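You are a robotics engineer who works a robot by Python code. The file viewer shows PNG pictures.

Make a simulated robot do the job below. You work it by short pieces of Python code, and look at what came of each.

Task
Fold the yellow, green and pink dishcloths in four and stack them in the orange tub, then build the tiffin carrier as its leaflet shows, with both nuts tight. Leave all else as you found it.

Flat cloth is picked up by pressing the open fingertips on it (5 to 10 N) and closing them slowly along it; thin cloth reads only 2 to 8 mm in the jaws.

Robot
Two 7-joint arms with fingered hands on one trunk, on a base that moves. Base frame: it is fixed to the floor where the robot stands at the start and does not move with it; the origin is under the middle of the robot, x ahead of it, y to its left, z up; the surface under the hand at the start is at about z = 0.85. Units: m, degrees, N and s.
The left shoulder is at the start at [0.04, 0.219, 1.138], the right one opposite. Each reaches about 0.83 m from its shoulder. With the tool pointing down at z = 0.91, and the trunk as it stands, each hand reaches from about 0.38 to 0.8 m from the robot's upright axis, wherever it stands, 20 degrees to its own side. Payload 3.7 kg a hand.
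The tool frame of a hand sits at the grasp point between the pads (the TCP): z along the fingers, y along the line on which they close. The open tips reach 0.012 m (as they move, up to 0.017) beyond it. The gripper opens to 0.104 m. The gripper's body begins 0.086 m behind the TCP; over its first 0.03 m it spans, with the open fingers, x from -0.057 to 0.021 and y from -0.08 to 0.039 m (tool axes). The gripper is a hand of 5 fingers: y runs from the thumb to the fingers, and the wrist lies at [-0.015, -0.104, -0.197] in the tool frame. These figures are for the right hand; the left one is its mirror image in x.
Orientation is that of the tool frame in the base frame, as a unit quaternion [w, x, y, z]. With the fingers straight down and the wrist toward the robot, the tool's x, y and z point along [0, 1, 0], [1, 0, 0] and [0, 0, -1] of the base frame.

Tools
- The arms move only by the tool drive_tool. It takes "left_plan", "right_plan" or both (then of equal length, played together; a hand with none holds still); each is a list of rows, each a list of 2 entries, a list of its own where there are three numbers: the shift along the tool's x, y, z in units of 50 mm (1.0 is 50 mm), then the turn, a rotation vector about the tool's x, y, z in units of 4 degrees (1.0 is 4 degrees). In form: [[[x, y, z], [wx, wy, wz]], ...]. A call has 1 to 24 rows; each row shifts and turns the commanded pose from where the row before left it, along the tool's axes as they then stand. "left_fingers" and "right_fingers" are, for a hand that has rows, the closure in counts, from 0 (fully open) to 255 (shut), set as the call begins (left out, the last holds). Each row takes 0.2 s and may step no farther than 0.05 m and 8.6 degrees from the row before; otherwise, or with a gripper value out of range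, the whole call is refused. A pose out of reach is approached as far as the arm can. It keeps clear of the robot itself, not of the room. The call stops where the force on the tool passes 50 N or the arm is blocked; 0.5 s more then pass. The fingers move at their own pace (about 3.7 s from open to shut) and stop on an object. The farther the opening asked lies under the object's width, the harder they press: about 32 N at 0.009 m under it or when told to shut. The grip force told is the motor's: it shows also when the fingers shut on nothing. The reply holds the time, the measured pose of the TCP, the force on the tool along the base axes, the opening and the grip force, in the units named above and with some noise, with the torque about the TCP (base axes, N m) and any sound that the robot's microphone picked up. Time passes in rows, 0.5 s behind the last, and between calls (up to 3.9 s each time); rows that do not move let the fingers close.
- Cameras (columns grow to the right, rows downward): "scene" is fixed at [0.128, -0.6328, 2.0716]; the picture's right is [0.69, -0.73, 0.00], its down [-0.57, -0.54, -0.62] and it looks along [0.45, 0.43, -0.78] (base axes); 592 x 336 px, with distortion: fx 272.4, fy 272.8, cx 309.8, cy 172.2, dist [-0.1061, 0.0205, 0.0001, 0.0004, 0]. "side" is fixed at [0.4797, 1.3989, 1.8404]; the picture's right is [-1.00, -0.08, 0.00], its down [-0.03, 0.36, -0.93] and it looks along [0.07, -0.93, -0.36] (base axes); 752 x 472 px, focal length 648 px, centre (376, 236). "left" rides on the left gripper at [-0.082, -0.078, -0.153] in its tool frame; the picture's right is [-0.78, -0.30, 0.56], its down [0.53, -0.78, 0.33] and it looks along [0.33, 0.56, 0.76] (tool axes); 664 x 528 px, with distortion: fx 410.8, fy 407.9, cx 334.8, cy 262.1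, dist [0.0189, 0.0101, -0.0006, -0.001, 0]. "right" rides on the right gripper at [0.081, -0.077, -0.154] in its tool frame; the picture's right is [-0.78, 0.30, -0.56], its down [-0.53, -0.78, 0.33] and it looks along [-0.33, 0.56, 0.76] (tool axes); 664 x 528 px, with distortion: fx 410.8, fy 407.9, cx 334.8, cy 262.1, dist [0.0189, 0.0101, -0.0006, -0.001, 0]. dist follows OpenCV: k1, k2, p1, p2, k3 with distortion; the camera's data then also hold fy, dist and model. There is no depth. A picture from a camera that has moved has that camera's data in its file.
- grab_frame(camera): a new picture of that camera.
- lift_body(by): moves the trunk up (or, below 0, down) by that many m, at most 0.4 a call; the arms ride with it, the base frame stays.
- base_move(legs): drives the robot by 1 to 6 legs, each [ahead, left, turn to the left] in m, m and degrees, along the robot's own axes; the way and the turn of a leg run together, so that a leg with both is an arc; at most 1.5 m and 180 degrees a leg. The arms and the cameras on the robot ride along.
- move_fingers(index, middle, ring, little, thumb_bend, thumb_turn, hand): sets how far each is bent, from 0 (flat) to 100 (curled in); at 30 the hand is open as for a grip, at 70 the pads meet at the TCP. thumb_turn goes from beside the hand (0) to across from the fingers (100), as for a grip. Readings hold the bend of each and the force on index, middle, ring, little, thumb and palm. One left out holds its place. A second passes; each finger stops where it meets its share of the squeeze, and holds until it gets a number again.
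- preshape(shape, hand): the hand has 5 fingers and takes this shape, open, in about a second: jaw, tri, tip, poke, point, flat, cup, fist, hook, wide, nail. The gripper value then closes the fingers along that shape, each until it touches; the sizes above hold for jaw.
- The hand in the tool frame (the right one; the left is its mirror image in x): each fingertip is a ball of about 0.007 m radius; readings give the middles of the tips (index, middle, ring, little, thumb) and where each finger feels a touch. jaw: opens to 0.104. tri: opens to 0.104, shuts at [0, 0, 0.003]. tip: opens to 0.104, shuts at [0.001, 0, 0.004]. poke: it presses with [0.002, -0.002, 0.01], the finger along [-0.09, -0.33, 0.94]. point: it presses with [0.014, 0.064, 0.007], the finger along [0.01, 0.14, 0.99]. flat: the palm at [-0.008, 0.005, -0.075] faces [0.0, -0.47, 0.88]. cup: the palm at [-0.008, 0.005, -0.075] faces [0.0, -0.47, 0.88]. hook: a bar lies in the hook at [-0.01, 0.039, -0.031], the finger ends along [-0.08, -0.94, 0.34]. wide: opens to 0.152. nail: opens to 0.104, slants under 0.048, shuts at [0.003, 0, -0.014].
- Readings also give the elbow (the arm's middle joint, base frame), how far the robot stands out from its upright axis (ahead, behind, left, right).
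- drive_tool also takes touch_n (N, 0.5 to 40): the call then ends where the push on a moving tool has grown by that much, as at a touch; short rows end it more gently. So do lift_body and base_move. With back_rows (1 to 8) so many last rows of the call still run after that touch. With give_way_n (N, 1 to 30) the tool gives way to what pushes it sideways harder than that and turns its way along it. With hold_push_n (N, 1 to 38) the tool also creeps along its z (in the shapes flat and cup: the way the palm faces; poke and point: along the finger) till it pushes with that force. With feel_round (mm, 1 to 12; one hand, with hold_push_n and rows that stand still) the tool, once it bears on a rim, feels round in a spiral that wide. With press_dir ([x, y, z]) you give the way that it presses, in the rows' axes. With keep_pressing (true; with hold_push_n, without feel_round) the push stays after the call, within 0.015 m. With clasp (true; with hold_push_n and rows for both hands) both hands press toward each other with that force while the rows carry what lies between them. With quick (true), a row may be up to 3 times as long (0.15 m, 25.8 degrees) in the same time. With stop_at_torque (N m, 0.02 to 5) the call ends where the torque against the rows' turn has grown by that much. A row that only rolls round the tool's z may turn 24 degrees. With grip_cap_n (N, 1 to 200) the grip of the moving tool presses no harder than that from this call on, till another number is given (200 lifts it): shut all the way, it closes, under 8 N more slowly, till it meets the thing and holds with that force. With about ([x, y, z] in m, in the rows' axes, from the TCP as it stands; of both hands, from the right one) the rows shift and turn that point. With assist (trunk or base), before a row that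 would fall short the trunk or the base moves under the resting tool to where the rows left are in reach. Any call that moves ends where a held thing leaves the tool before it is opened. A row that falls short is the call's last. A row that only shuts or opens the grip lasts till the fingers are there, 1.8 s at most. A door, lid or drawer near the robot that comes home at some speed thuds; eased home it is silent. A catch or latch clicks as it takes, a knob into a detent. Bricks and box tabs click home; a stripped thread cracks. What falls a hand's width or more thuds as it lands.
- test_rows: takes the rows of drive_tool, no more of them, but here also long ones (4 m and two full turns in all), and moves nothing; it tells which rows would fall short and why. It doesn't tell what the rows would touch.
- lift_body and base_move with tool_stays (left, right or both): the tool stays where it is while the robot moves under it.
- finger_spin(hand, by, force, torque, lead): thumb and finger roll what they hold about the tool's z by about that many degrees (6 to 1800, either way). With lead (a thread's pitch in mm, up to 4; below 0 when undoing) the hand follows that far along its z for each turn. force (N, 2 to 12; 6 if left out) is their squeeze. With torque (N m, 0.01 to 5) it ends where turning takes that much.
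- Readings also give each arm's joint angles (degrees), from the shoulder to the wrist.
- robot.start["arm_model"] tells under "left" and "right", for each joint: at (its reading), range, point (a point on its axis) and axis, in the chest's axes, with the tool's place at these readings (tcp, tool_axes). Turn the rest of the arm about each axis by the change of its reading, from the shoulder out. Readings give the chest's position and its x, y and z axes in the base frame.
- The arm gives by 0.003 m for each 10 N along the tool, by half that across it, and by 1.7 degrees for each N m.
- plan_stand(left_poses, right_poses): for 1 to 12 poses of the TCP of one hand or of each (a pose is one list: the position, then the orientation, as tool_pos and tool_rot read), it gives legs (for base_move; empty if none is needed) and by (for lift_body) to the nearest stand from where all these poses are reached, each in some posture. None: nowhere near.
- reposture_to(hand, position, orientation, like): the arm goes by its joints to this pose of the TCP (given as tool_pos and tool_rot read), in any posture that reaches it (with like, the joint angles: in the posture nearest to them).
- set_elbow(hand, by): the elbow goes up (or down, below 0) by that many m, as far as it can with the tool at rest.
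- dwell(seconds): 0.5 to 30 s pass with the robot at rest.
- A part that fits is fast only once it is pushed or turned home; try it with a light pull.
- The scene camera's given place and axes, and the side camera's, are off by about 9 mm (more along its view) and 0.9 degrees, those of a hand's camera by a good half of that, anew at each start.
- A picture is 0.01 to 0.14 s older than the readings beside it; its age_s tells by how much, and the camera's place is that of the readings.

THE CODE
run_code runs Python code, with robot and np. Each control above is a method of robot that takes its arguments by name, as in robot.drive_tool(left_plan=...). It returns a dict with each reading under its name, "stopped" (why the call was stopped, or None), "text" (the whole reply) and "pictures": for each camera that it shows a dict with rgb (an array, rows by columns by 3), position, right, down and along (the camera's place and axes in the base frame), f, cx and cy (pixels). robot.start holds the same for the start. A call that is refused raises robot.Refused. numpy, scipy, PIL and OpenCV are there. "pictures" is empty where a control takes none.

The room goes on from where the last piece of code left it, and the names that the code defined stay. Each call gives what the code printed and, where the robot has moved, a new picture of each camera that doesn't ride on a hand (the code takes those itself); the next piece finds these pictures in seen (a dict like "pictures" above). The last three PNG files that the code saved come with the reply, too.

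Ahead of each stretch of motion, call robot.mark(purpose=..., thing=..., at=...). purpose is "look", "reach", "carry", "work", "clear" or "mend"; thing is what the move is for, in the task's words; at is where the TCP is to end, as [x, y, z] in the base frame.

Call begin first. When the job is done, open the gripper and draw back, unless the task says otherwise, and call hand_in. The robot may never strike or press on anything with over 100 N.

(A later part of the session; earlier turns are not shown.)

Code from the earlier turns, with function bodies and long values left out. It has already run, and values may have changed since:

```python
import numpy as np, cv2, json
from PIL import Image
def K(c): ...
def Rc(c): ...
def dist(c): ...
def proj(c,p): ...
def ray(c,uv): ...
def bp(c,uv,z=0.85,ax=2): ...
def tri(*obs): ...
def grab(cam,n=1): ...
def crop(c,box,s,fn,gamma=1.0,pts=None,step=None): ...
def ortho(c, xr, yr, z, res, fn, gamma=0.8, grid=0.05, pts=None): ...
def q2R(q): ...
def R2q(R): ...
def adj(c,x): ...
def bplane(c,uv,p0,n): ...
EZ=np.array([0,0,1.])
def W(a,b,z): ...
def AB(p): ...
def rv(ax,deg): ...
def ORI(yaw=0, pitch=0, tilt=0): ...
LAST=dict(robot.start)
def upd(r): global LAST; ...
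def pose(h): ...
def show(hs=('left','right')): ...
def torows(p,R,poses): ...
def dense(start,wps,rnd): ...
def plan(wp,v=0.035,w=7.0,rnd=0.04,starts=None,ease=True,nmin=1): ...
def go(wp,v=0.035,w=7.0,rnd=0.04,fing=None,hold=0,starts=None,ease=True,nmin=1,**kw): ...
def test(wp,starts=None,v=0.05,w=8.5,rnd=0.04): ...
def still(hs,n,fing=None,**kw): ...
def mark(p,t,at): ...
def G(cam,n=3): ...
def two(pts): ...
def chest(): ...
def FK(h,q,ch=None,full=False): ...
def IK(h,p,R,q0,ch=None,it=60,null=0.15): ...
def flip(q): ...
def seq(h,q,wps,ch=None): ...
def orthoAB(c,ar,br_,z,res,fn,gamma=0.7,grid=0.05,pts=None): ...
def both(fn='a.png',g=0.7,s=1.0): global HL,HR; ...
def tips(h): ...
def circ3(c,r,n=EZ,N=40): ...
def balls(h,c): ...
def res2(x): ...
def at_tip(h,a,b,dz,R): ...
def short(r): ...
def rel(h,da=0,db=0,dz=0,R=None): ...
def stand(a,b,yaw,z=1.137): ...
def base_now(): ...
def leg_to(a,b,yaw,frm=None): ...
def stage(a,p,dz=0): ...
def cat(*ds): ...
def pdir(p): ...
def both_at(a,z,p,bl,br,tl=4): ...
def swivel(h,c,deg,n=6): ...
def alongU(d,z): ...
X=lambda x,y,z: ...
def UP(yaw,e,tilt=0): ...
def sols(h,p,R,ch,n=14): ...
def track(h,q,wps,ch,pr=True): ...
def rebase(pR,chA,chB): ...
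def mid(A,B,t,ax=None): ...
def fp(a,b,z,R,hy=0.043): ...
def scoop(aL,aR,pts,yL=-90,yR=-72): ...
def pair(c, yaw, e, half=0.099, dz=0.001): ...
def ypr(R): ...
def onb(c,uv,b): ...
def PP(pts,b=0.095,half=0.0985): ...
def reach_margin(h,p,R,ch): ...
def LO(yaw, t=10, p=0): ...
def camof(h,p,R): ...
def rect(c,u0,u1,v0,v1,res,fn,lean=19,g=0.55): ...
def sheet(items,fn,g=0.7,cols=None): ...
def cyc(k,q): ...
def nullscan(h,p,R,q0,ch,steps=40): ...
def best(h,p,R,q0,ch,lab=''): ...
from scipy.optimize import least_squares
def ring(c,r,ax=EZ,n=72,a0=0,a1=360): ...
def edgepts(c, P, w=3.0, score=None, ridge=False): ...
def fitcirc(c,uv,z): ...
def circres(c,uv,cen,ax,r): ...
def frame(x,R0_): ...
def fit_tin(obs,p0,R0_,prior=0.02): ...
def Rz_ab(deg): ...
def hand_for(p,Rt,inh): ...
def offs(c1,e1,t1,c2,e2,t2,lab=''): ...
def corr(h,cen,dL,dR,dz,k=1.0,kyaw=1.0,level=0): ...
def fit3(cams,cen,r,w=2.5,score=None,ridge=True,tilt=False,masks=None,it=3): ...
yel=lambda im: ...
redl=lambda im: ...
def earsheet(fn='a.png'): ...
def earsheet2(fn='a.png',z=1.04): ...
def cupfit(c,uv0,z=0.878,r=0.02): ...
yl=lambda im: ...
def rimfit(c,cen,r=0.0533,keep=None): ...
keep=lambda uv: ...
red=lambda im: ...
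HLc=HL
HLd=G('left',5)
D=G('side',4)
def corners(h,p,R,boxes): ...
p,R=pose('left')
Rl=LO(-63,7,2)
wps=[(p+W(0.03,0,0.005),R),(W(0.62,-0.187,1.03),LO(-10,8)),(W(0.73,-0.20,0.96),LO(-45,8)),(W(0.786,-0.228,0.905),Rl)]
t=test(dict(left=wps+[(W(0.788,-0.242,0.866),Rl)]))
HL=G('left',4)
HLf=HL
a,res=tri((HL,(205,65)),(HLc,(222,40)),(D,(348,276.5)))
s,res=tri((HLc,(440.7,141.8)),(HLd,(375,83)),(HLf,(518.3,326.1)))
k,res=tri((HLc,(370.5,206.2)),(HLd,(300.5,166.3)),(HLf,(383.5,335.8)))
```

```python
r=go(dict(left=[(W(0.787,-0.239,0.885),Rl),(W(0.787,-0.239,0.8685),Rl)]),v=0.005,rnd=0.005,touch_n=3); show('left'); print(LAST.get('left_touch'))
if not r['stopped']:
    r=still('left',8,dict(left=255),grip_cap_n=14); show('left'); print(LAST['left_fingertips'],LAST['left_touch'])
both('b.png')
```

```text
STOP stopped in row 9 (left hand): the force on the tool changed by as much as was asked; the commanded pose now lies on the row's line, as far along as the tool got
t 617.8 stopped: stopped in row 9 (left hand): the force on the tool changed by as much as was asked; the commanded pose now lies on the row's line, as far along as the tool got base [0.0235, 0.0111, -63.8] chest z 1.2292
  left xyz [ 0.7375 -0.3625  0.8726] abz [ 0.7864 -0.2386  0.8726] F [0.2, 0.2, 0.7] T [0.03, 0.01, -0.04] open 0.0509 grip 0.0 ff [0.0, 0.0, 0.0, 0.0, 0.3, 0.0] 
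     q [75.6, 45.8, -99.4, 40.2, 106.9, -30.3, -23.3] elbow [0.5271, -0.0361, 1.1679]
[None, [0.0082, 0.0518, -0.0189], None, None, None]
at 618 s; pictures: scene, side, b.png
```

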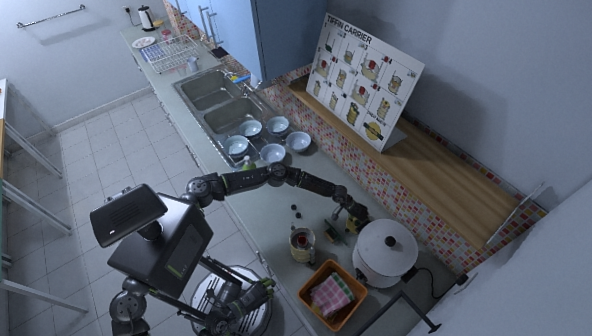

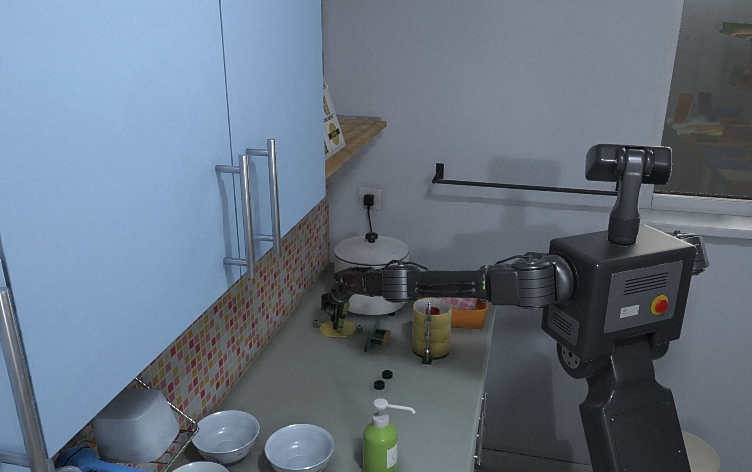

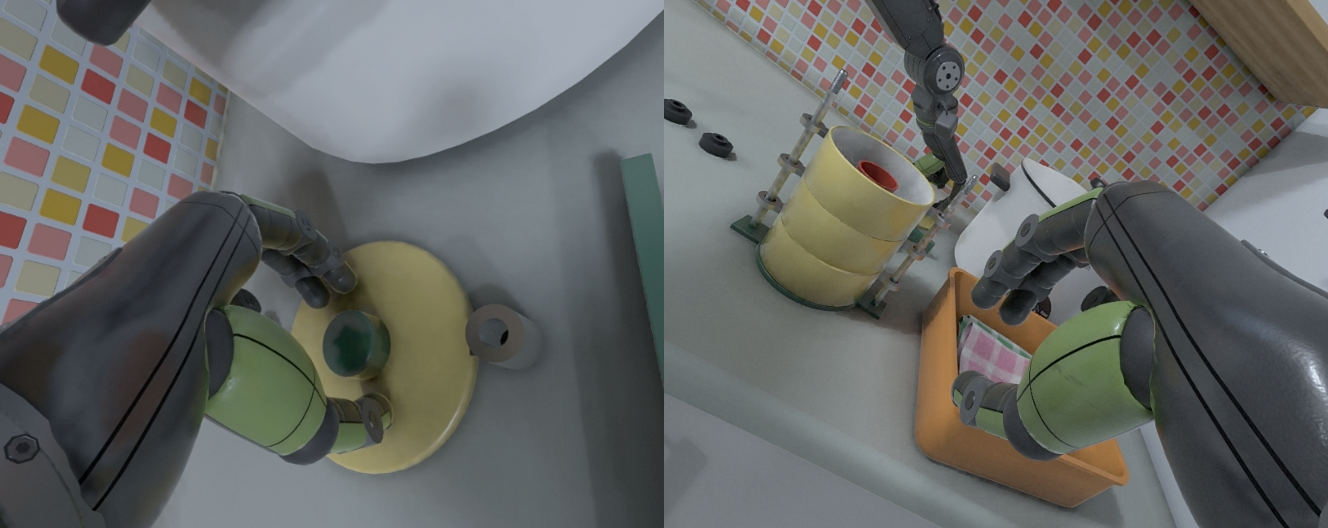

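```python
Rl=LO(-63,6,-1)
r=go(dict(left=[(W(0.7872,-0.239,0.8703),Rl)]),v=0.002,w=2,touch_n=5); show('left'); print([AB(x) for x in tips('left')])
r=still('left',8,dict(left=255),grip_cap_n=14); show('left'); print(LAST['left_fingertips'],LAST['left_touch']); print([AB(x) for x in tips('left')])
HL=G('left',3); crop(HL,(260,220,560,480),3.5,'a.png',0.6);
```

```text
t 618.7 stopped: None base [0.0235, 0.0111, -63.8] chest z 1.2291
  left xyz [ 0.7383 -0.3643  0.8727] abz [ 0.7875 -0.2402  0.8727] F [-0.1, 0.5, 3.6] T [-0.17, 0.0, -0.04] open 0.0507 grip 0.0 ff [3.5, 0.1, 0.0, 0.0, 0.0, 0.0] 
     q [75.0, 41.8, -96.8, 32.1, 110.0, -36.0, -28.3] elbow [0.518, -0.056, 1.1631]
[array([ 0.7951, -0.2721,  0.8672]), array([ 0.8107, -0.2654,  0.8689]), array([ 0.8014, -0.2264,  0.9301]), array([ 0.8101, -0.2201,  0.938 ]), array([ 0.7736, -0.2108,  0.8696])]
t 622.3 stopped: None base [0.0235, 0.0111, -63.8] chest z 1.2291
  left xyz [ 0.7384 -0.3639  0.8723] abz [ 0.7875 -0.2398  0.8723] F [-0.1, 0.6, 3.3] T [-0.03, -0.02, -0.01] open 0.0226 grip 14.4 ff [8.3, 6.6, 0.0, 0.1, 13.7, 0.0] 
     q [75.0, 41.7, -96.8, 31.9, 110.0, -36.1, -28.2] elbow [0.518, -0.056, 1.1631]
[[-0.0086, 0.0144, 0.0039], [0.0083, 0.0139, 0.0026], [0.0249, -0.0032, -0.0662], [0.0363, -0.0047, -0.0709], [0.0001, -0.0236, 0.003]] [[-0.0076, 0.0107, 0.0047], [0.007, 0.0105, 0.0028], None, None, [-0.0002, -0.0189, 0.0029]]
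[array([ 0.7868, -0.2563,  0.8673]), array([ 0.8014, -0.2483,  0.8703]), array([ 0.8026, -0.2297,  0.9407]), array([ 0.8117, -0.2235,  0.9466]), array([ 0.7771, -0.2186,  0.8697])]
at 622 s; pictures: scene, side, a.png
```

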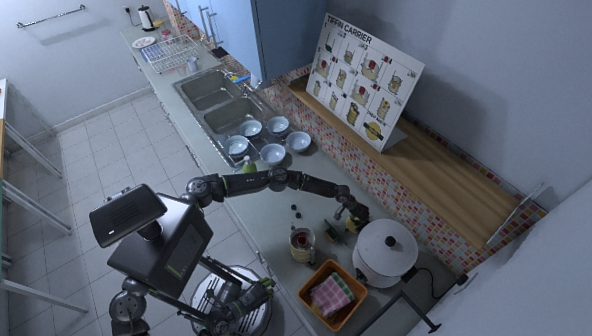

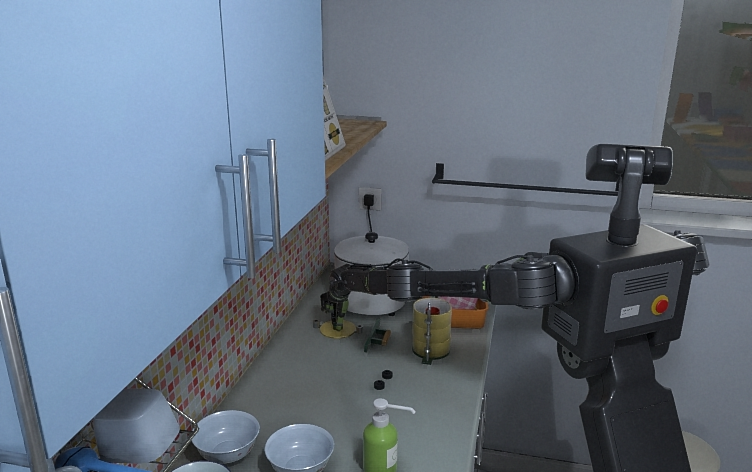

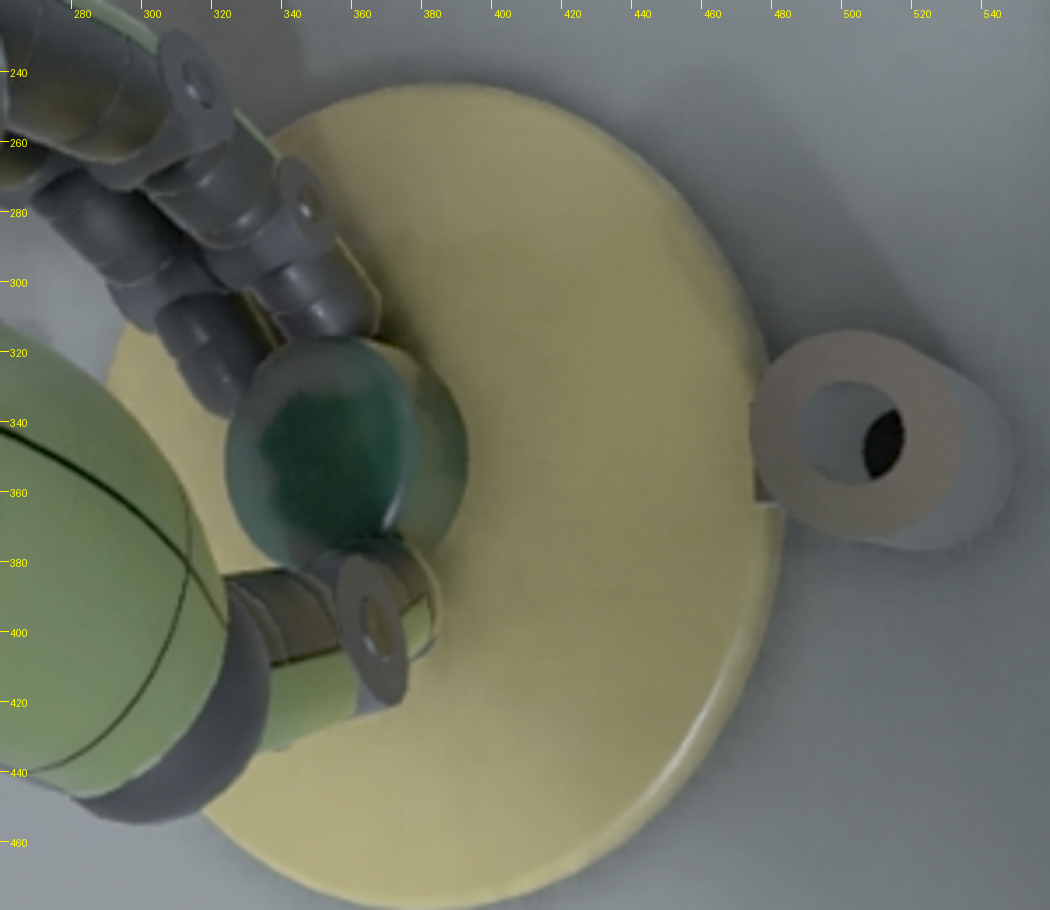

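```python
p,R=pose('left')
for z in (0.874,0.876,0.878):
    s=bp(HL,(503,343.3),z)[0]; k=bp(HL,(350.3,349.3),z-0.003)[0]; d=AB(k-s); print(z,AB(s),AB(k),np.hypot(d[0],d[1]),np.degrees(np.arctan2(d[1],d[0])))
z=0.876; s=bp(HL,(503,343.3),z)[0]; k=bp(HL,(350.3,349.3),z-0.003)[0]; d=AB(k-s); ang=np.degrees(np.arctan2(d[1],d[0]))
cenL=s+Rz_ab(ang)[:,0]*0.0701
INL=(R.T@(cenL-p), R.T@Rz_ab(ang)); print(INL)
ph,Rh=hand_for(W(0.484,-0.1875,1.034+0.023+0.011),Rz_ab(90.7),INL); print(AB(ph),ypr(Rh))
wps=[(p+W(0,0.008,0.035),R),(W(0.72,-0.19,0.98),rv(EZ,35)@R),(W(0.61,-0.185,1.075),rv(EZ,-10)@Rh),(ph+EZ*0.012,Rh),(ph,Rh)]
q=track('left',LAST['left_joint angles'],wps+[(ph-EZ*0.06,Rh)],chest())
t=test(dict(left=wps+[(ph-EZ*0.06,Rh)]))
```

```text
0.874 [ 0.7162 -0.2373  0.874 ] [ 0.7847 -0.2364  0.871 ] 0.06853524901388319 0.7267084651766195
0.876 [ 0.7155 -0.2371  0.876 ] [ 0.7832 -0.2362  0.873 ] 0.06764684727765999 0.722394845566127
0.878 [ 0.7149 -0.2368  0.878 ] [ 0.7817 -0.236   0.875 ] 0.06675844593507195 0.7179664172222274
(array([ 0.0004, -0.0041, -0.0036]), array([[ 0.8921,  0.4402,  0.1016],
       [ 0.444 , -0.8959, -0.0165],
       [ 0.0838,  0.0598, -0.9947]]))
[ 0.4876 -0.1856  1.0643] (array([ 0.89,  0.45, -0.02]), array([-0.06,  0.08, -0.99]))
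  left [ 0.79 -0.23  0.91] [ 80.  46. -99.  40. 106. -38. -22.] err 0.000 step 8 elb [0.53 0.05 1.18] wr [ 0.74 -0.14  1.11]
  left [ 0.72 -0.19  0.98] [  99.   60. -112.   83.   61.  -59.   60.] err 0.000 step 24 elb [0.54 0.12 1.25] wr [ 0.63 -0.15  1.18]
  left [ 0.61 -0.19  1.08] [ 106.   50. -105.   95.   69. -106.  109.] err 0.000 step 10 elb [0.53 0.07 1.29] wr [ 0.51 -0.22  1.27]
  left [ 0.49 -0.19  1.08] [ 112.   41. -109.  108.   87. -113.  140.] err 0.001 step 8 elb [0.52 0.03 1.32] wr [ 0.4  -0.24  1.28]
  left [ 0.49 -0.19  1.06] [ 111.   40. -111.  108.   86. -111.  141.] err 0.000 step 2 elb [0.52 0.03 1.31] wr [ 0.4  -0.24  1.26]
  left [ 0.49 -0.19  1.  ] [ 106.   39. -115.  108.   82. -105.  145.] err 0.000 step 3 elb [0.52 0.02 1.29] wr [ 0.4  -0.24  1.2 ]
every row is in reach
left fingertips at the last pose, as now bent (base frame): [[0.467, -0.266, 0.997], [0.462, -0.25, 1.0], [0.443, -0.246, 1.07], [0.438, -0.235, 1.077], [0.428, -0.269, 1.0]]
at 622 s; pictures: scene, side
```

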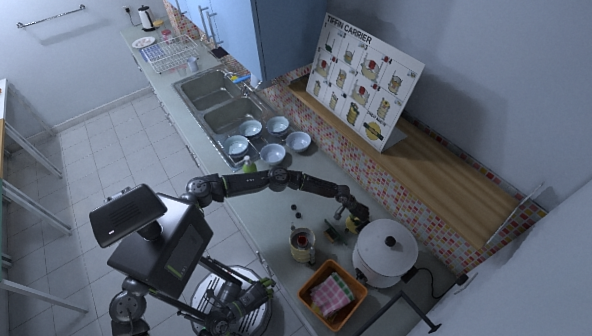

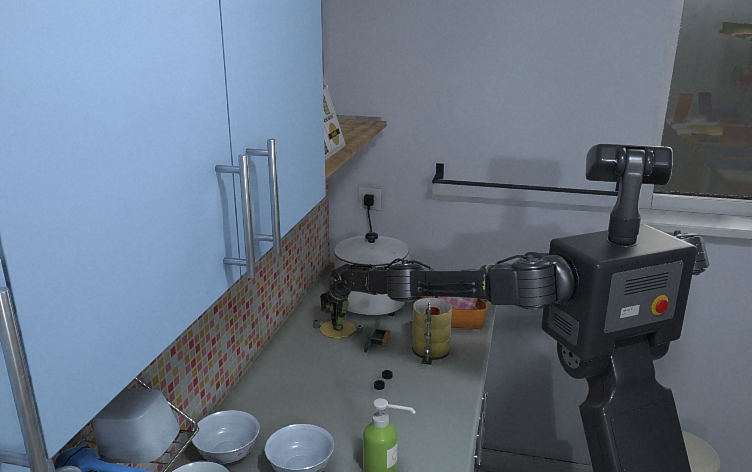

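```python
mark('carry','lid',ph-EZ*0.056)
r=go(dict(left=wps),v=0.028,w=6,rnd=0.025,hold=1); show('left')
HL=G('left',3);HR=G('right',3);D=G('side',4)
def lidsheet(fn='a.png',z=1.048):
    a=proj(HR,[W(0.482,-0.119,z),W(0.483,-0.258,z)]); b=proj(HL,W(0.484,-0.258,z+0.005))[0]
    sheet([(HL,b,48,5),(HR,a[0],30,8),(HR,a[1],30,8),(D,(429,297),15,16)],fn,cols=2)
lidsheet(); both('b.png')
```

```text
t 627.5 stopped: None base [0.0235, 0.0111, -63.8] chest z 1.2289
  left xyz [ 0.4514 -0.2625  1.0624] abz [ 0.4879 -0.1861  1.0624] F [0.2, 0.4, -0.9] T [-0.04, 0.02, -0.05] open 0.0217 grip 14.3 ff [6.6, 5.7, 0.1, 0.0, 12.6, 0.0] 
     q [119.2, 37.8, -121.3, 108.6, 91.1, -104.2, 141.8] elbow [0.5012, -0.0559, 1.3479]
at 628 s; pictures: scene, side, _x.png, a.png, b.png
```

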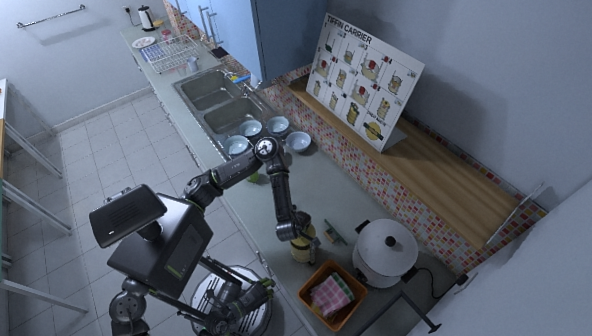

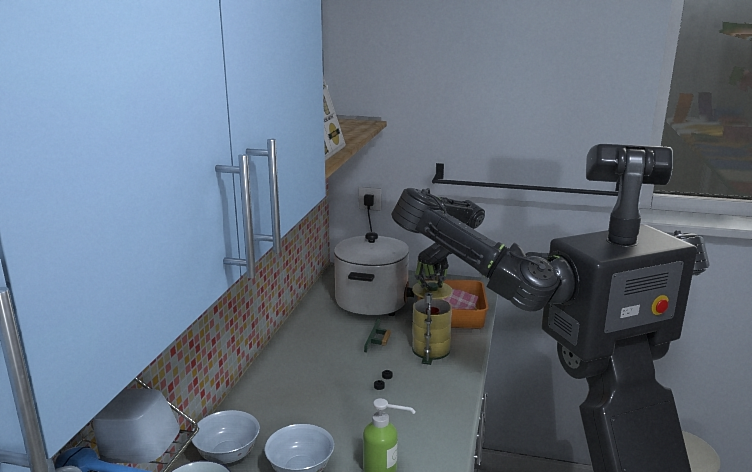

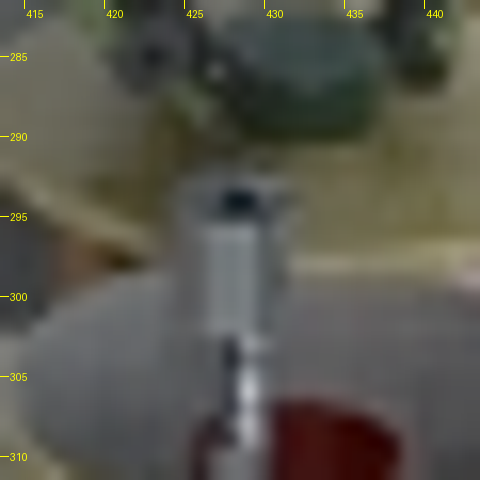

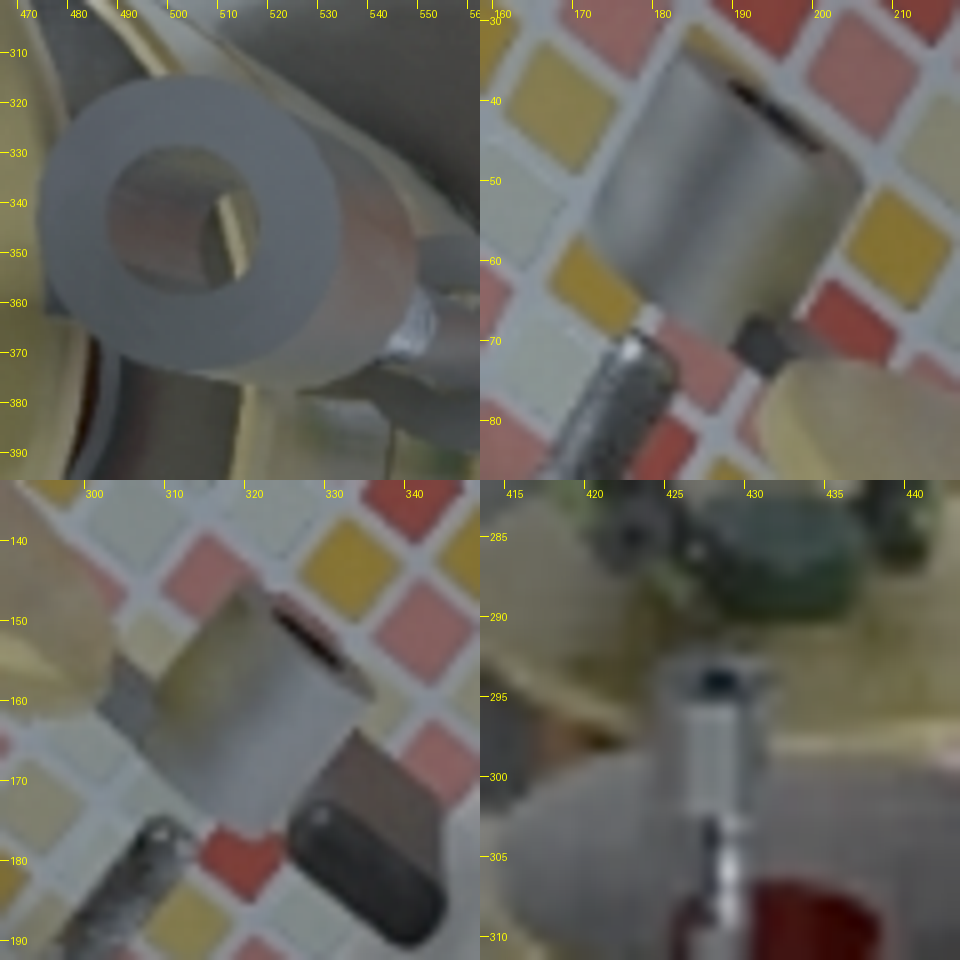

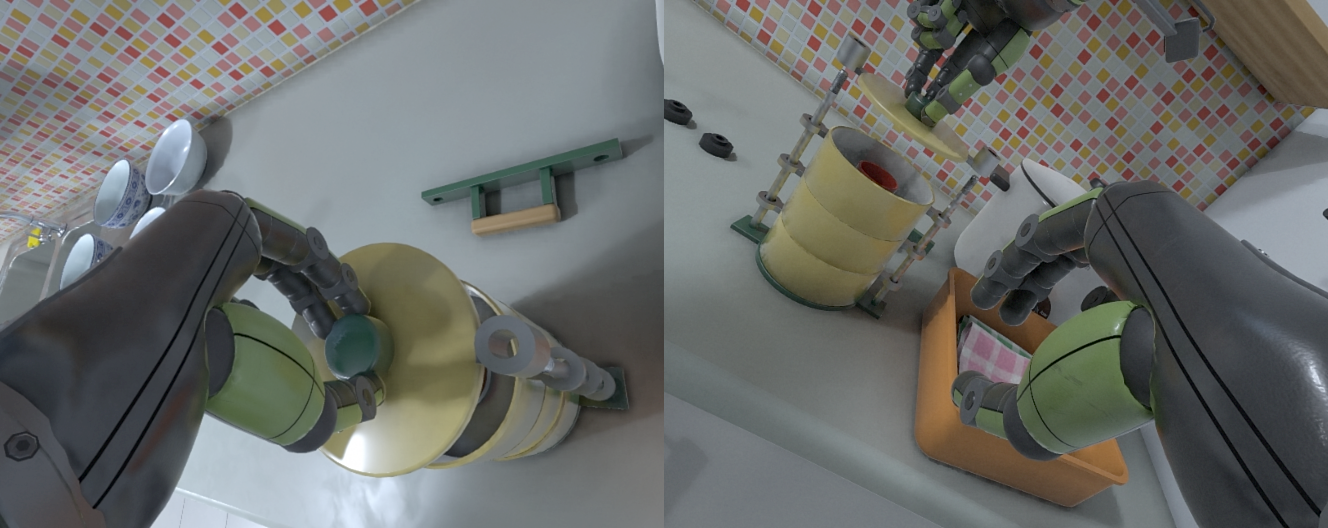

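```python
sR,res=tri((HL,(503,343.5)),(HR,(328.2,152.5))); print('right sleeve top',AB(sR),res)
for zz in (1.004,1.008,1.012): print('rod at thread end',AB(bp(HL,(545,363.3),zz)[0]))
dL=offs(D,(428.3,294),(429,302.5),HR,(195.5,42),(180,71.5),'left')
# sleeve bottoms
bR,res=tri((HL,(521,350)),(HR,(314.7,169.5))); print('right sleeve bottom',AB(bR),res)
bL,res=tri((D,(428,301)),(HR,(183.3,63))); print('left sleeve bottom',AB(bL),res)
sheet([(HL,(550,362),50,7,np.r_[ring(W(0.4838,-0.2582,1.008),0.004,n=16),ring(bR,0.0105,n=24),ring(bR,0.0052,n=16)]),(HR,(305,180),35,10,np.r_[ring(W(0.4838,-0.2582,1.008),0.004,n=16),ring(bR,0.0105,n=24),ring(sR,0.0105,n=24)])],'a.png',g=0.6,cols=2)
```

```text
right sleeve top [ 0.4847 -0.257   1.0604] [0.0009 0.0009]
rod at thread end [ 0.4828 -0.2563  1.004 ]
rod at thread end [ 0.4825 -0.2572  1.008 ]
rod at thread end [ 0.4822 -0.2581  1.012 ]
left part [ 0.4845 -0.1168  1.0612] [0. 0.] tip [ 0.4819 -0.1186  1.0345] [0.0004 0.0004] offset mm [ 2.6  1.8 26.7]
right sleeve bottom [ 0.4847 -0.2571  1.04  ] [0.0007 0.0007]
left sleeve bottom [ 0.4846 -0.1165  1.0406] [0.0004 0.0004]
at 628 s; pictures: _x.png, a.png
```

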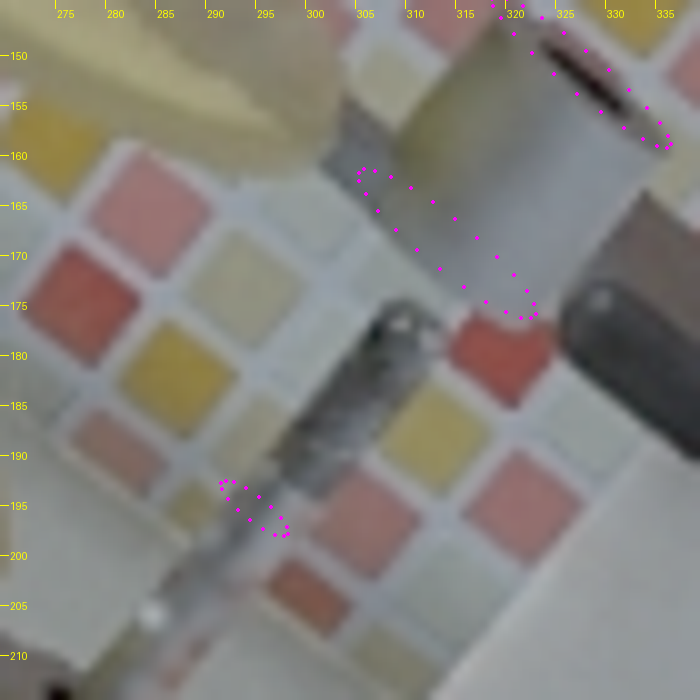

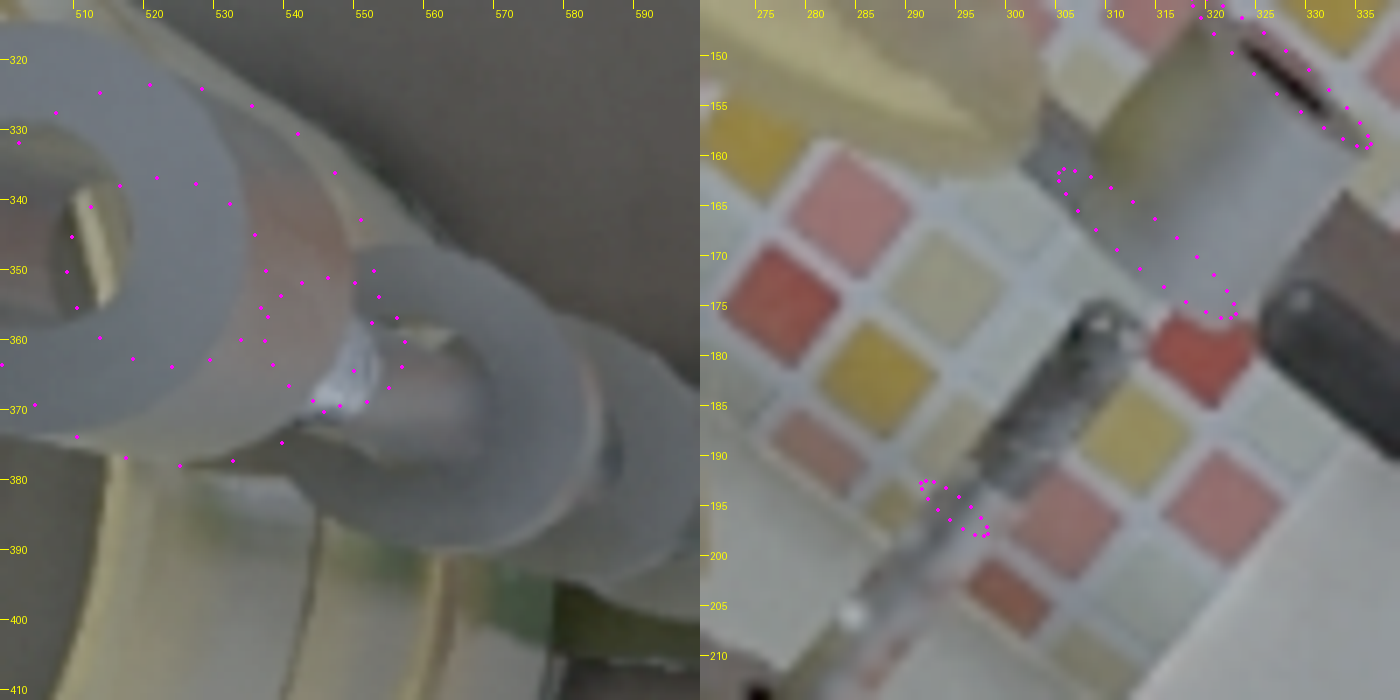

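```python
rod,res=tri((HL,(544,361.7)),(HR,(299,191.3))); print(AB(rod),res)
dR=AB(bR)-AB(rod); dR[2]=0; dL=np.array([0.0024,0.0018,0]); print(dR)
cen=(bR+bL)/2
p1,R1=corr('left',cen,dL,dR,-0.001,kyaw=0.8)
r=go(dict(left=[(p1,R1),(p1-EZ*0.017,R1)]),v=0.003,rnd=0.0005,touch_n=2); show('left')
HL=G('left',3);HR=G('right',3);D=G('side',4); lidsheet(z=1.033)
```

```text
[ 0.4826 -0.2585  1.0141] [0.0002 0.0002]
[0.0021 0.0014 0.    ]
t 629.5 stopped: None base [0.0235, 0.0111, -63.8] chest z 1.2289
  left xyz [ 0.4484 -0.264   1.0442] abz [ 0.4852 -0.1881  1.0442] F [-0.1, 0.0, -0.7] T [0.01, -0.01, -0.02] open 0.022 grip 14.1 ff [7.6, 6.5, 0.1, 0.1, 13.1, 0.0] 
     q [116.9, 37.1, -121.7, 108.7, 89.7, -102.8, 143.6] elbow [0.5011, -0.0632, 1.3387]
at 630 s; pictures: scene, side, _x.png, a.png
```

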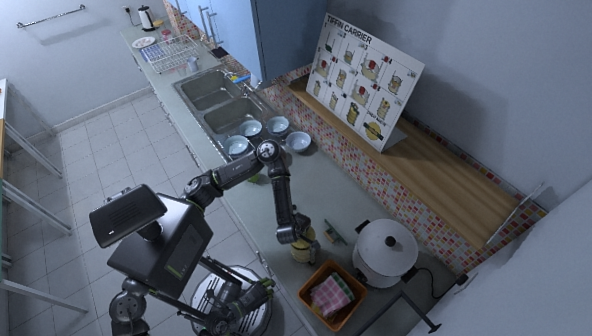

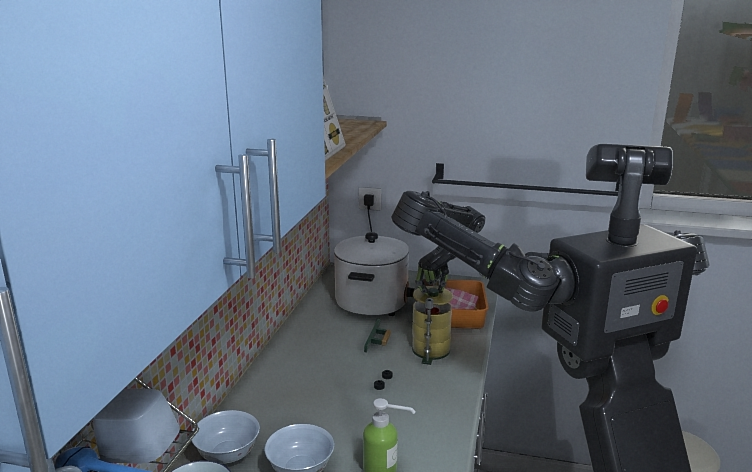

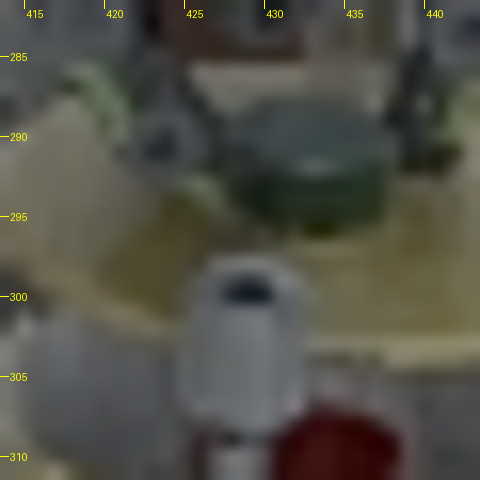

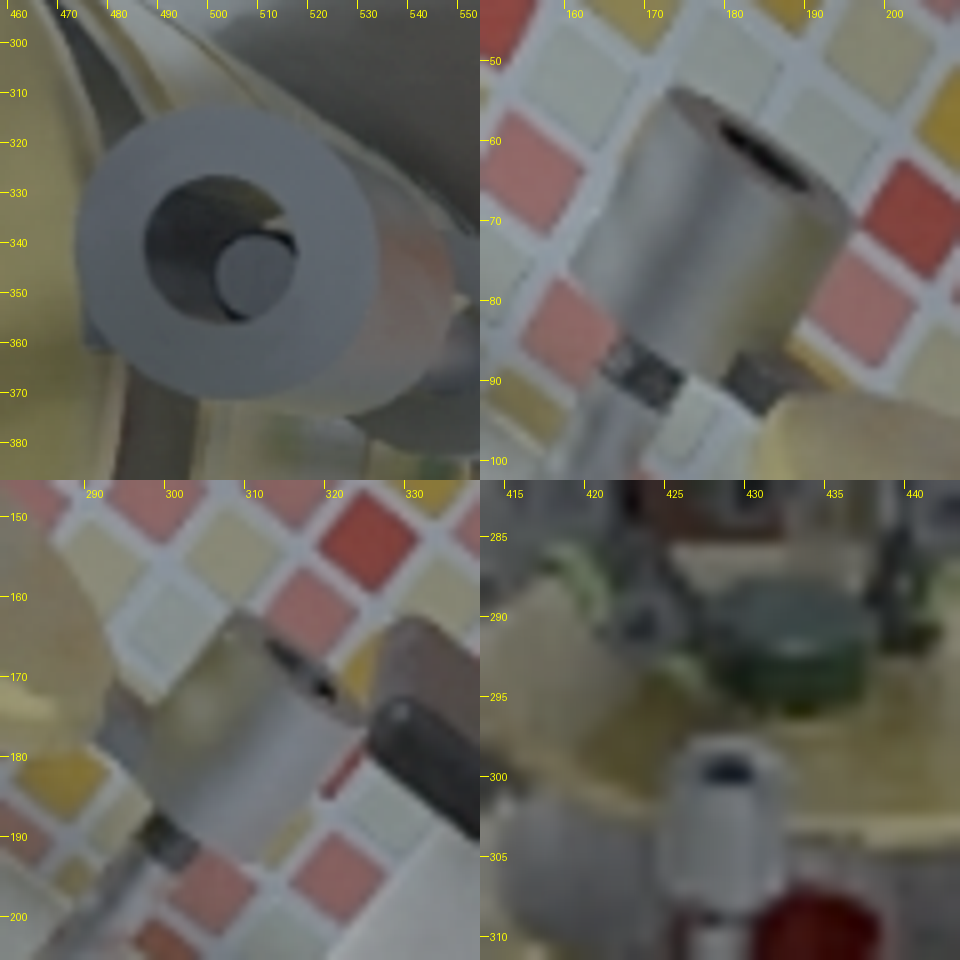

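```python
p,R=pose('left')
pe=p+W(0.0005,0.0003,0); pe[2]=1.005
r=go(dict(left=[(pe,R)]),v=0.004,touch_n=4); show('left')
HL=G('left',3);HR=G('right',3);D=G('side',3)
sheet([(HL,(430,360),130,2.7),(HR,(225,150),100,3.5)],'a.png',cols=2)
```

```text
STOP stopped in row 11 (left hand): the force on the tool changed by as much as was asked; the commanded pose now lies on the row's line, as far along as the tool got
t 632.2 stopped: stopped in row 11 (left hand): the force on the tool changed by as much as was asked; the commanded pose now lies on the row's line, as far along as the tool got base [0.0235, 0.0111, -63.8] chest z 1.2289
  left xyz [ 0.4489 -0.2643  1.0113] abz [ 0.4857 -0.1883  1.0113] F [0.1, 0.2, 0.4] T [-0.03, 0.06, -0.04] open 0.022 grip 13.2 ff [7.6, 7.0, 0.1, 0.1, 13.7, 0.0] 
     q [112.8, 36.7, -122.8, 108.6, 86.6, -100.4, 145.7] elbow [0.5029, -0.0711, 1.322]
at 632 s; pictures: scene, side, _x.png, a.png
```

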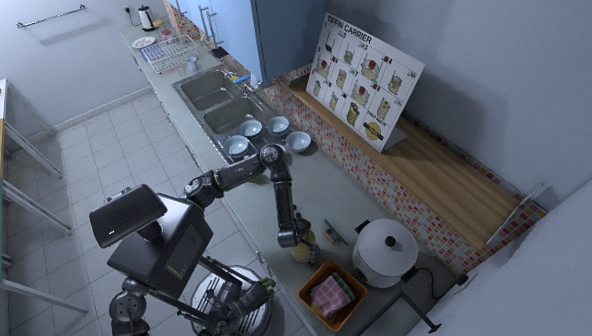

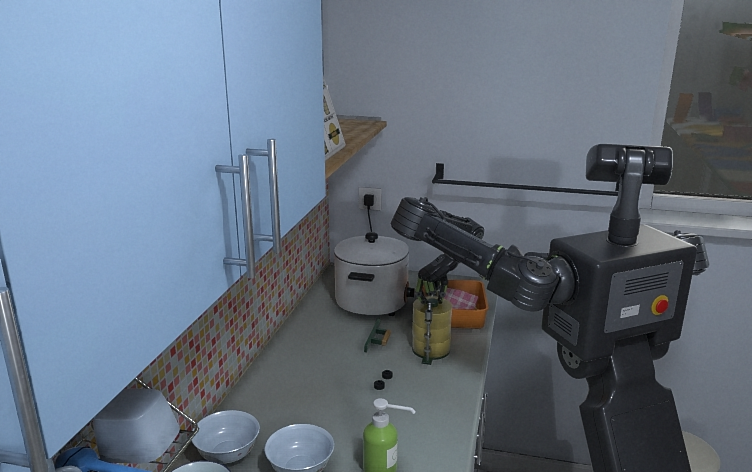

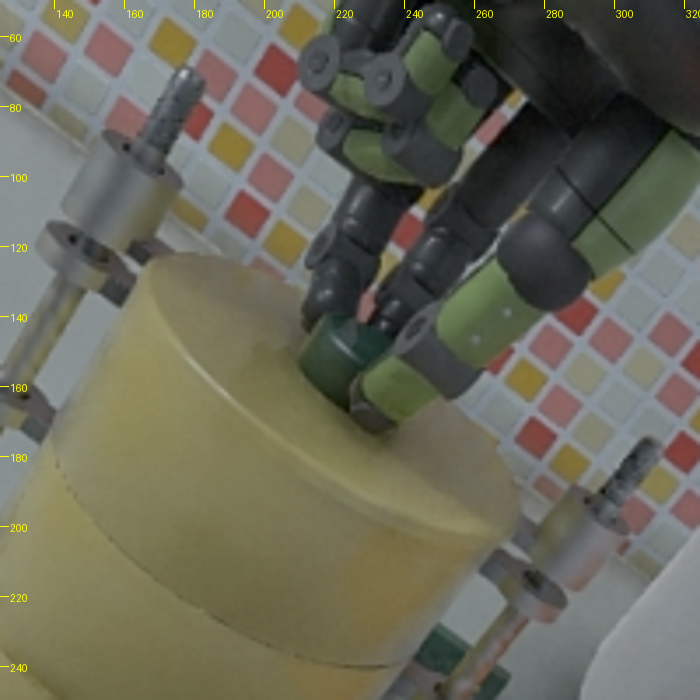

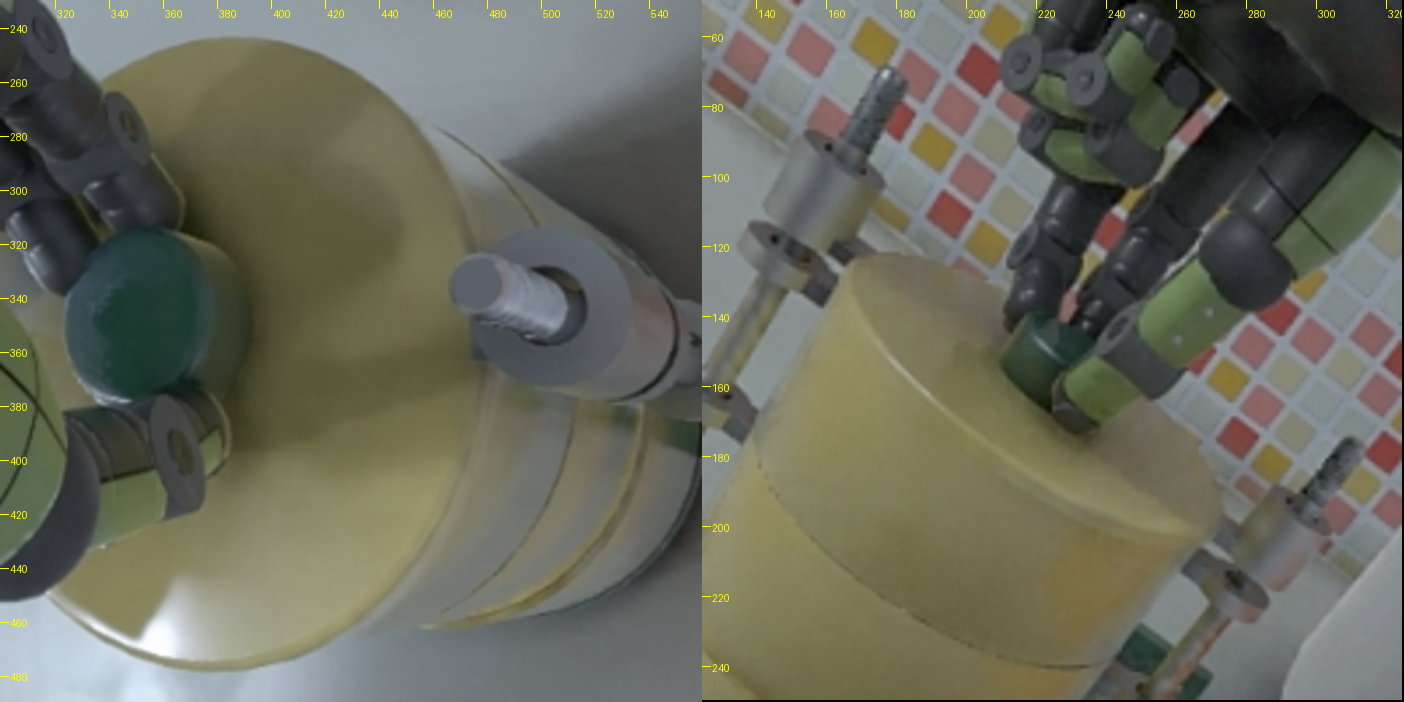

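```python
HLg=G('left',6)
Image.fromarray(((HLg['rgb']/255.)**0.7*255).astype(np.uint8)).save('b.png')
u=proj(HLg,W(0.645,-0.205,0.86))[0]; print(u)
crop(HLg,(int(u[0])-135,int(u[1])-70,min(664,int(u[0])+135),int(u[1])+70),4.5,'a.png',0.6)
crop(HLd,(410,0,664,200),4.5,'c.png',0.6);
```

```text
[484.7217 166.7138]
at 632 s; pictures: b.png, a.png, c.png
```

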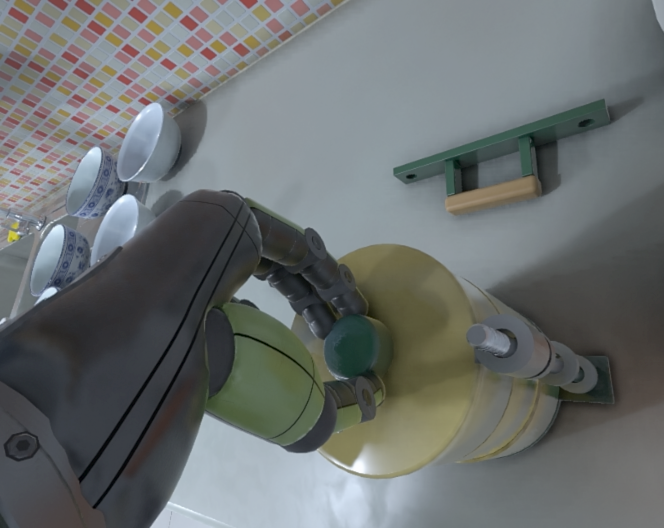

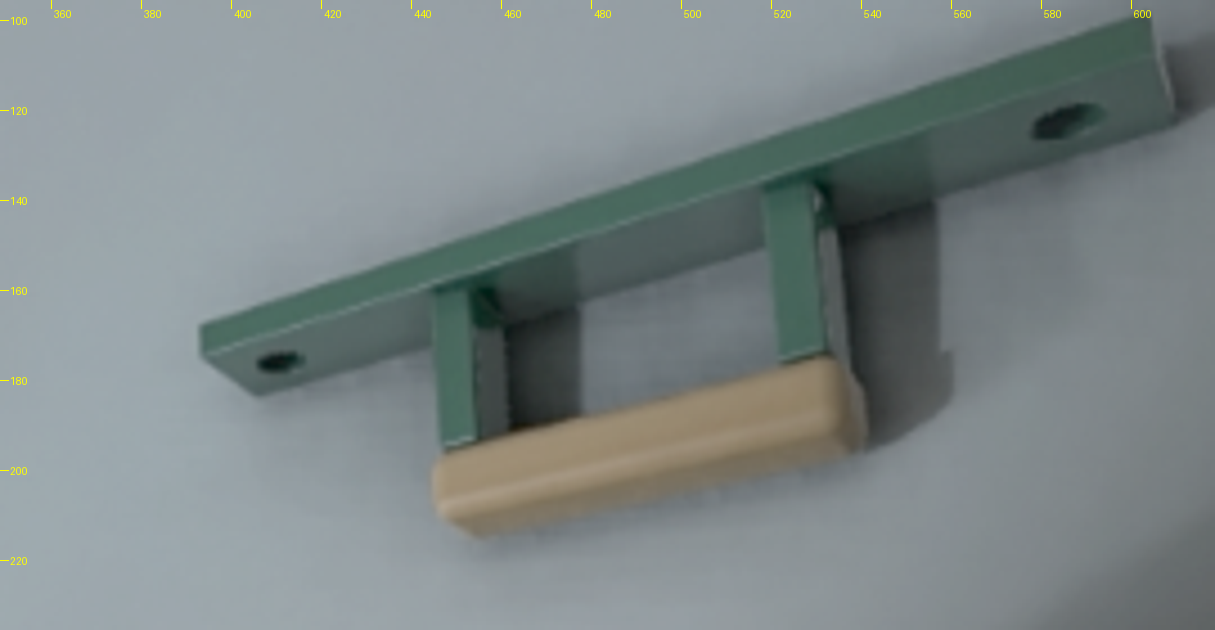

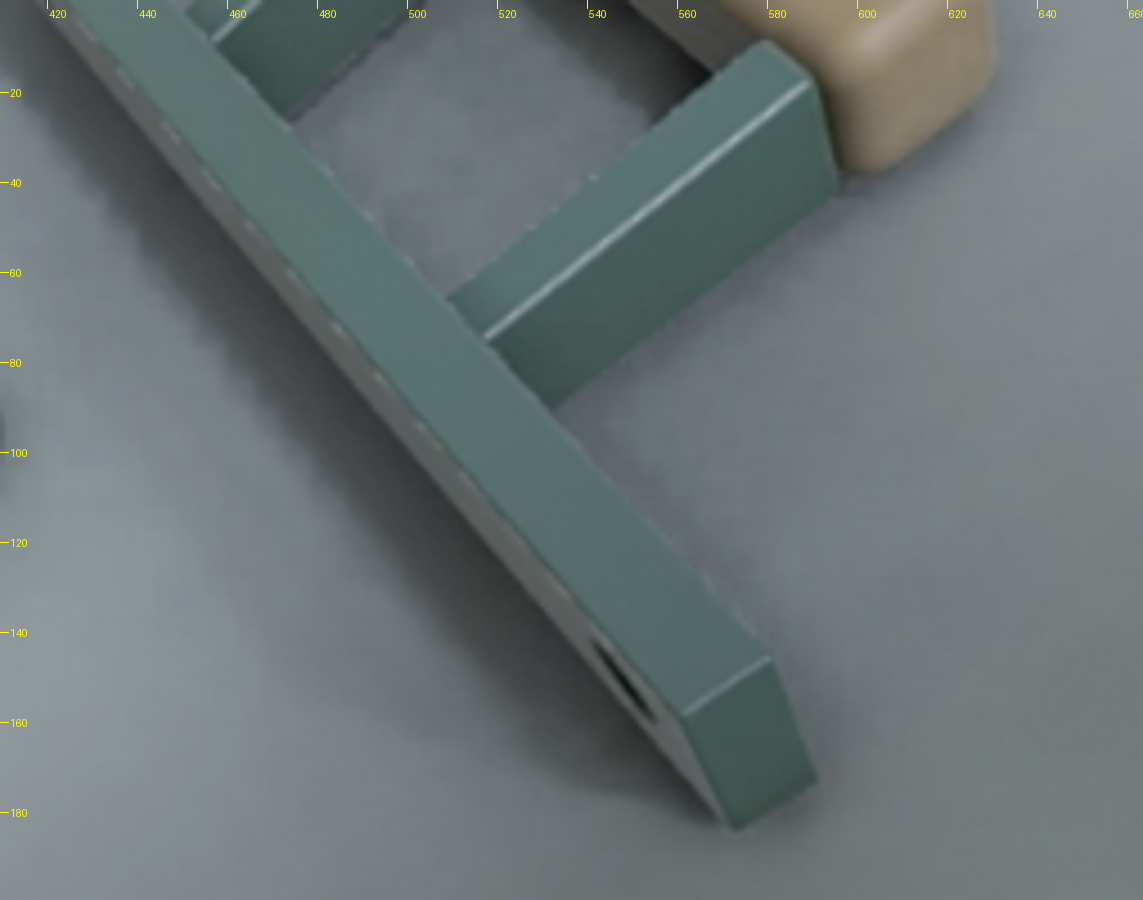

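```python
def hpts(d):
    L,Wd,t,po,pt,pw,H=d
    return {'L0t':(L/2,Wd/2,0),'Ltt':(L/2,Wd/2,t),'L0c':(L/2,-Wd/2,0),'Ltc':(L/2,-Wd/2,t),'R0t':(-L/2,Wd/2,0),'Rtt':(-L/2,Wd/2,t),'Rtc':(-L/2,-Wd/2,t),
      'hL':(0.0701,0,t),'hR':(-0.0701,0,t),'hL0':(0.0701,0,0),'pLo':(po,pw/2,H),'pLi':(po-pt,pw/2,H),'pLob':(po,-pw/2,H),'pRi':(-po+pt,pw/2,H),'pRo':(-po,pw/2,H)}
obsH=[(HLc,{'L0t':(609,221.5),'Ltt':(624.5,212.5),'L0c':(615,236),'Ltc':(629.5,228),'R0t':(459,47.5),'Rtt':(468,39),'pLo':(628,110),'pLi':(619,101),'pRi':(560.5,49.5),'pRo':(554,43)}),
 (HLd,{'L0t':(561.5,158.5),'Ltt':(581,145.5),'L0c':(573,184),'Ltc':(591.5,173),'pLo':(589.5,17.5),'pLi':(579.5,8.5),'pLob':(596,42),'hL0':(548,150.3)}),
 (HLg,{'L0t':(393,168),'Ltt':(393.3,175),'Ltc':(406,183.5),'R0t':(604,98.5),'Rtt':(605,108),'Rtc':(610,123),'hL':(411,176),'hR':(586,122.3),'pLo':(447.5,195.5),'pLi':(454.5,193.3),'pRi':(522,176.5),'pRo':(531.5,174)})]
def hframe(x):
    # local axes: u along bar (+b), v across (up as it lies), w toward the grip (-a)
    R_=Rz_ab(x[3])@rv([0,1,0],x[4])@np.array([[0,0,-1],[1,0,0],[0,-1,0.]])@np.diag([1,-1,1])
    return W(*x[:3]),R_
def f(x):
    p0,R_=hframe(x); P=hpts(x[5:12]); o=[]
    for i,(c,ob) in enumerate(obsH):
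        off=W(*x[12:15]) if i==2 else 0
        for k,uv in ob.items(): o+=list(proj(c,p0+off+R_@np.array(P[k]))[0]-np.array(uv))
    return np.r_[o,x[12:15]*100]
s=least_squares(f,[0.668,-0.205,0.86,0,0,0.165,0.022,0.008,0.03,0.007,0.012,0.043,0,0,0],loss='soft_l1',x_scale=[.001]*3+[1,1]+[.001]*10)
print(np.round(s.x,4)); print(np.round(s.fun,1)); HX=s.x.copy()
def box(p0,R_,lo,hi,n=8):
    out=[]
    for ax in range(3):
        o=[i for i in range(3) if i!=ax]
        for s0 in (lo,hi):
            for s1 in (lo,hi):
                for t in np.linspace(lo[ax],hi[ax],n):
                    v=np.zeros(3); v[ax]=t; v[o[0]]=s0[o[0]]; v[o[1]]=s1[o[1]]; out.append(p0+R_@v)
    return np.array(out)
p0,R_=hframe(HX); H=HX[11]
gb=((-0.033,-0.008,H),(0.033,0.008,H+0.014))
crop(HLc,(540,10,664,140),5,'a.png',0.6,pts=box(p0,R_,*gb)); crop(HLg,(430,150,560,230),6,'c.png',0.6,pts=box(p0+W(*HX[12:15]),R_,*gb));
```

```text
[ 0.6737 -0.2134  0.8611  0.1607 -4.5057  0.1677  0.0232  0.0074  0.0339  0.0071  0.0152  0.0396 -0.0058  0.0077 -0.0057]
[-0.4  0.4 -0.   0.5  0.2  0.9  0.4  0.9  0.6  0.1  0.7  0.4 -0.5 -0.5 -0.4  0.6  0.4  0.2  0.3  0.7 -0.8 -0.3 -0.4 -0.4  0.2 -0.2 -0.2 -0.4  0.6 -0.7  0.2
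 -0.  -0.1  0.2  0.1 -1.2 -0.1  0.3 -0.2  0.5 -0.6  0.2 -0.1 -0.2  0.4 -0.2 -0.2 -0.2  1.2 -0.2 -1.3  0.4 -0.6  0.1  0.3  0.2  0.2 -0.3  0.8 -0.5 -0.6  0.8
 -0.6]
at 632 s; pictures: a.png, c.png
```

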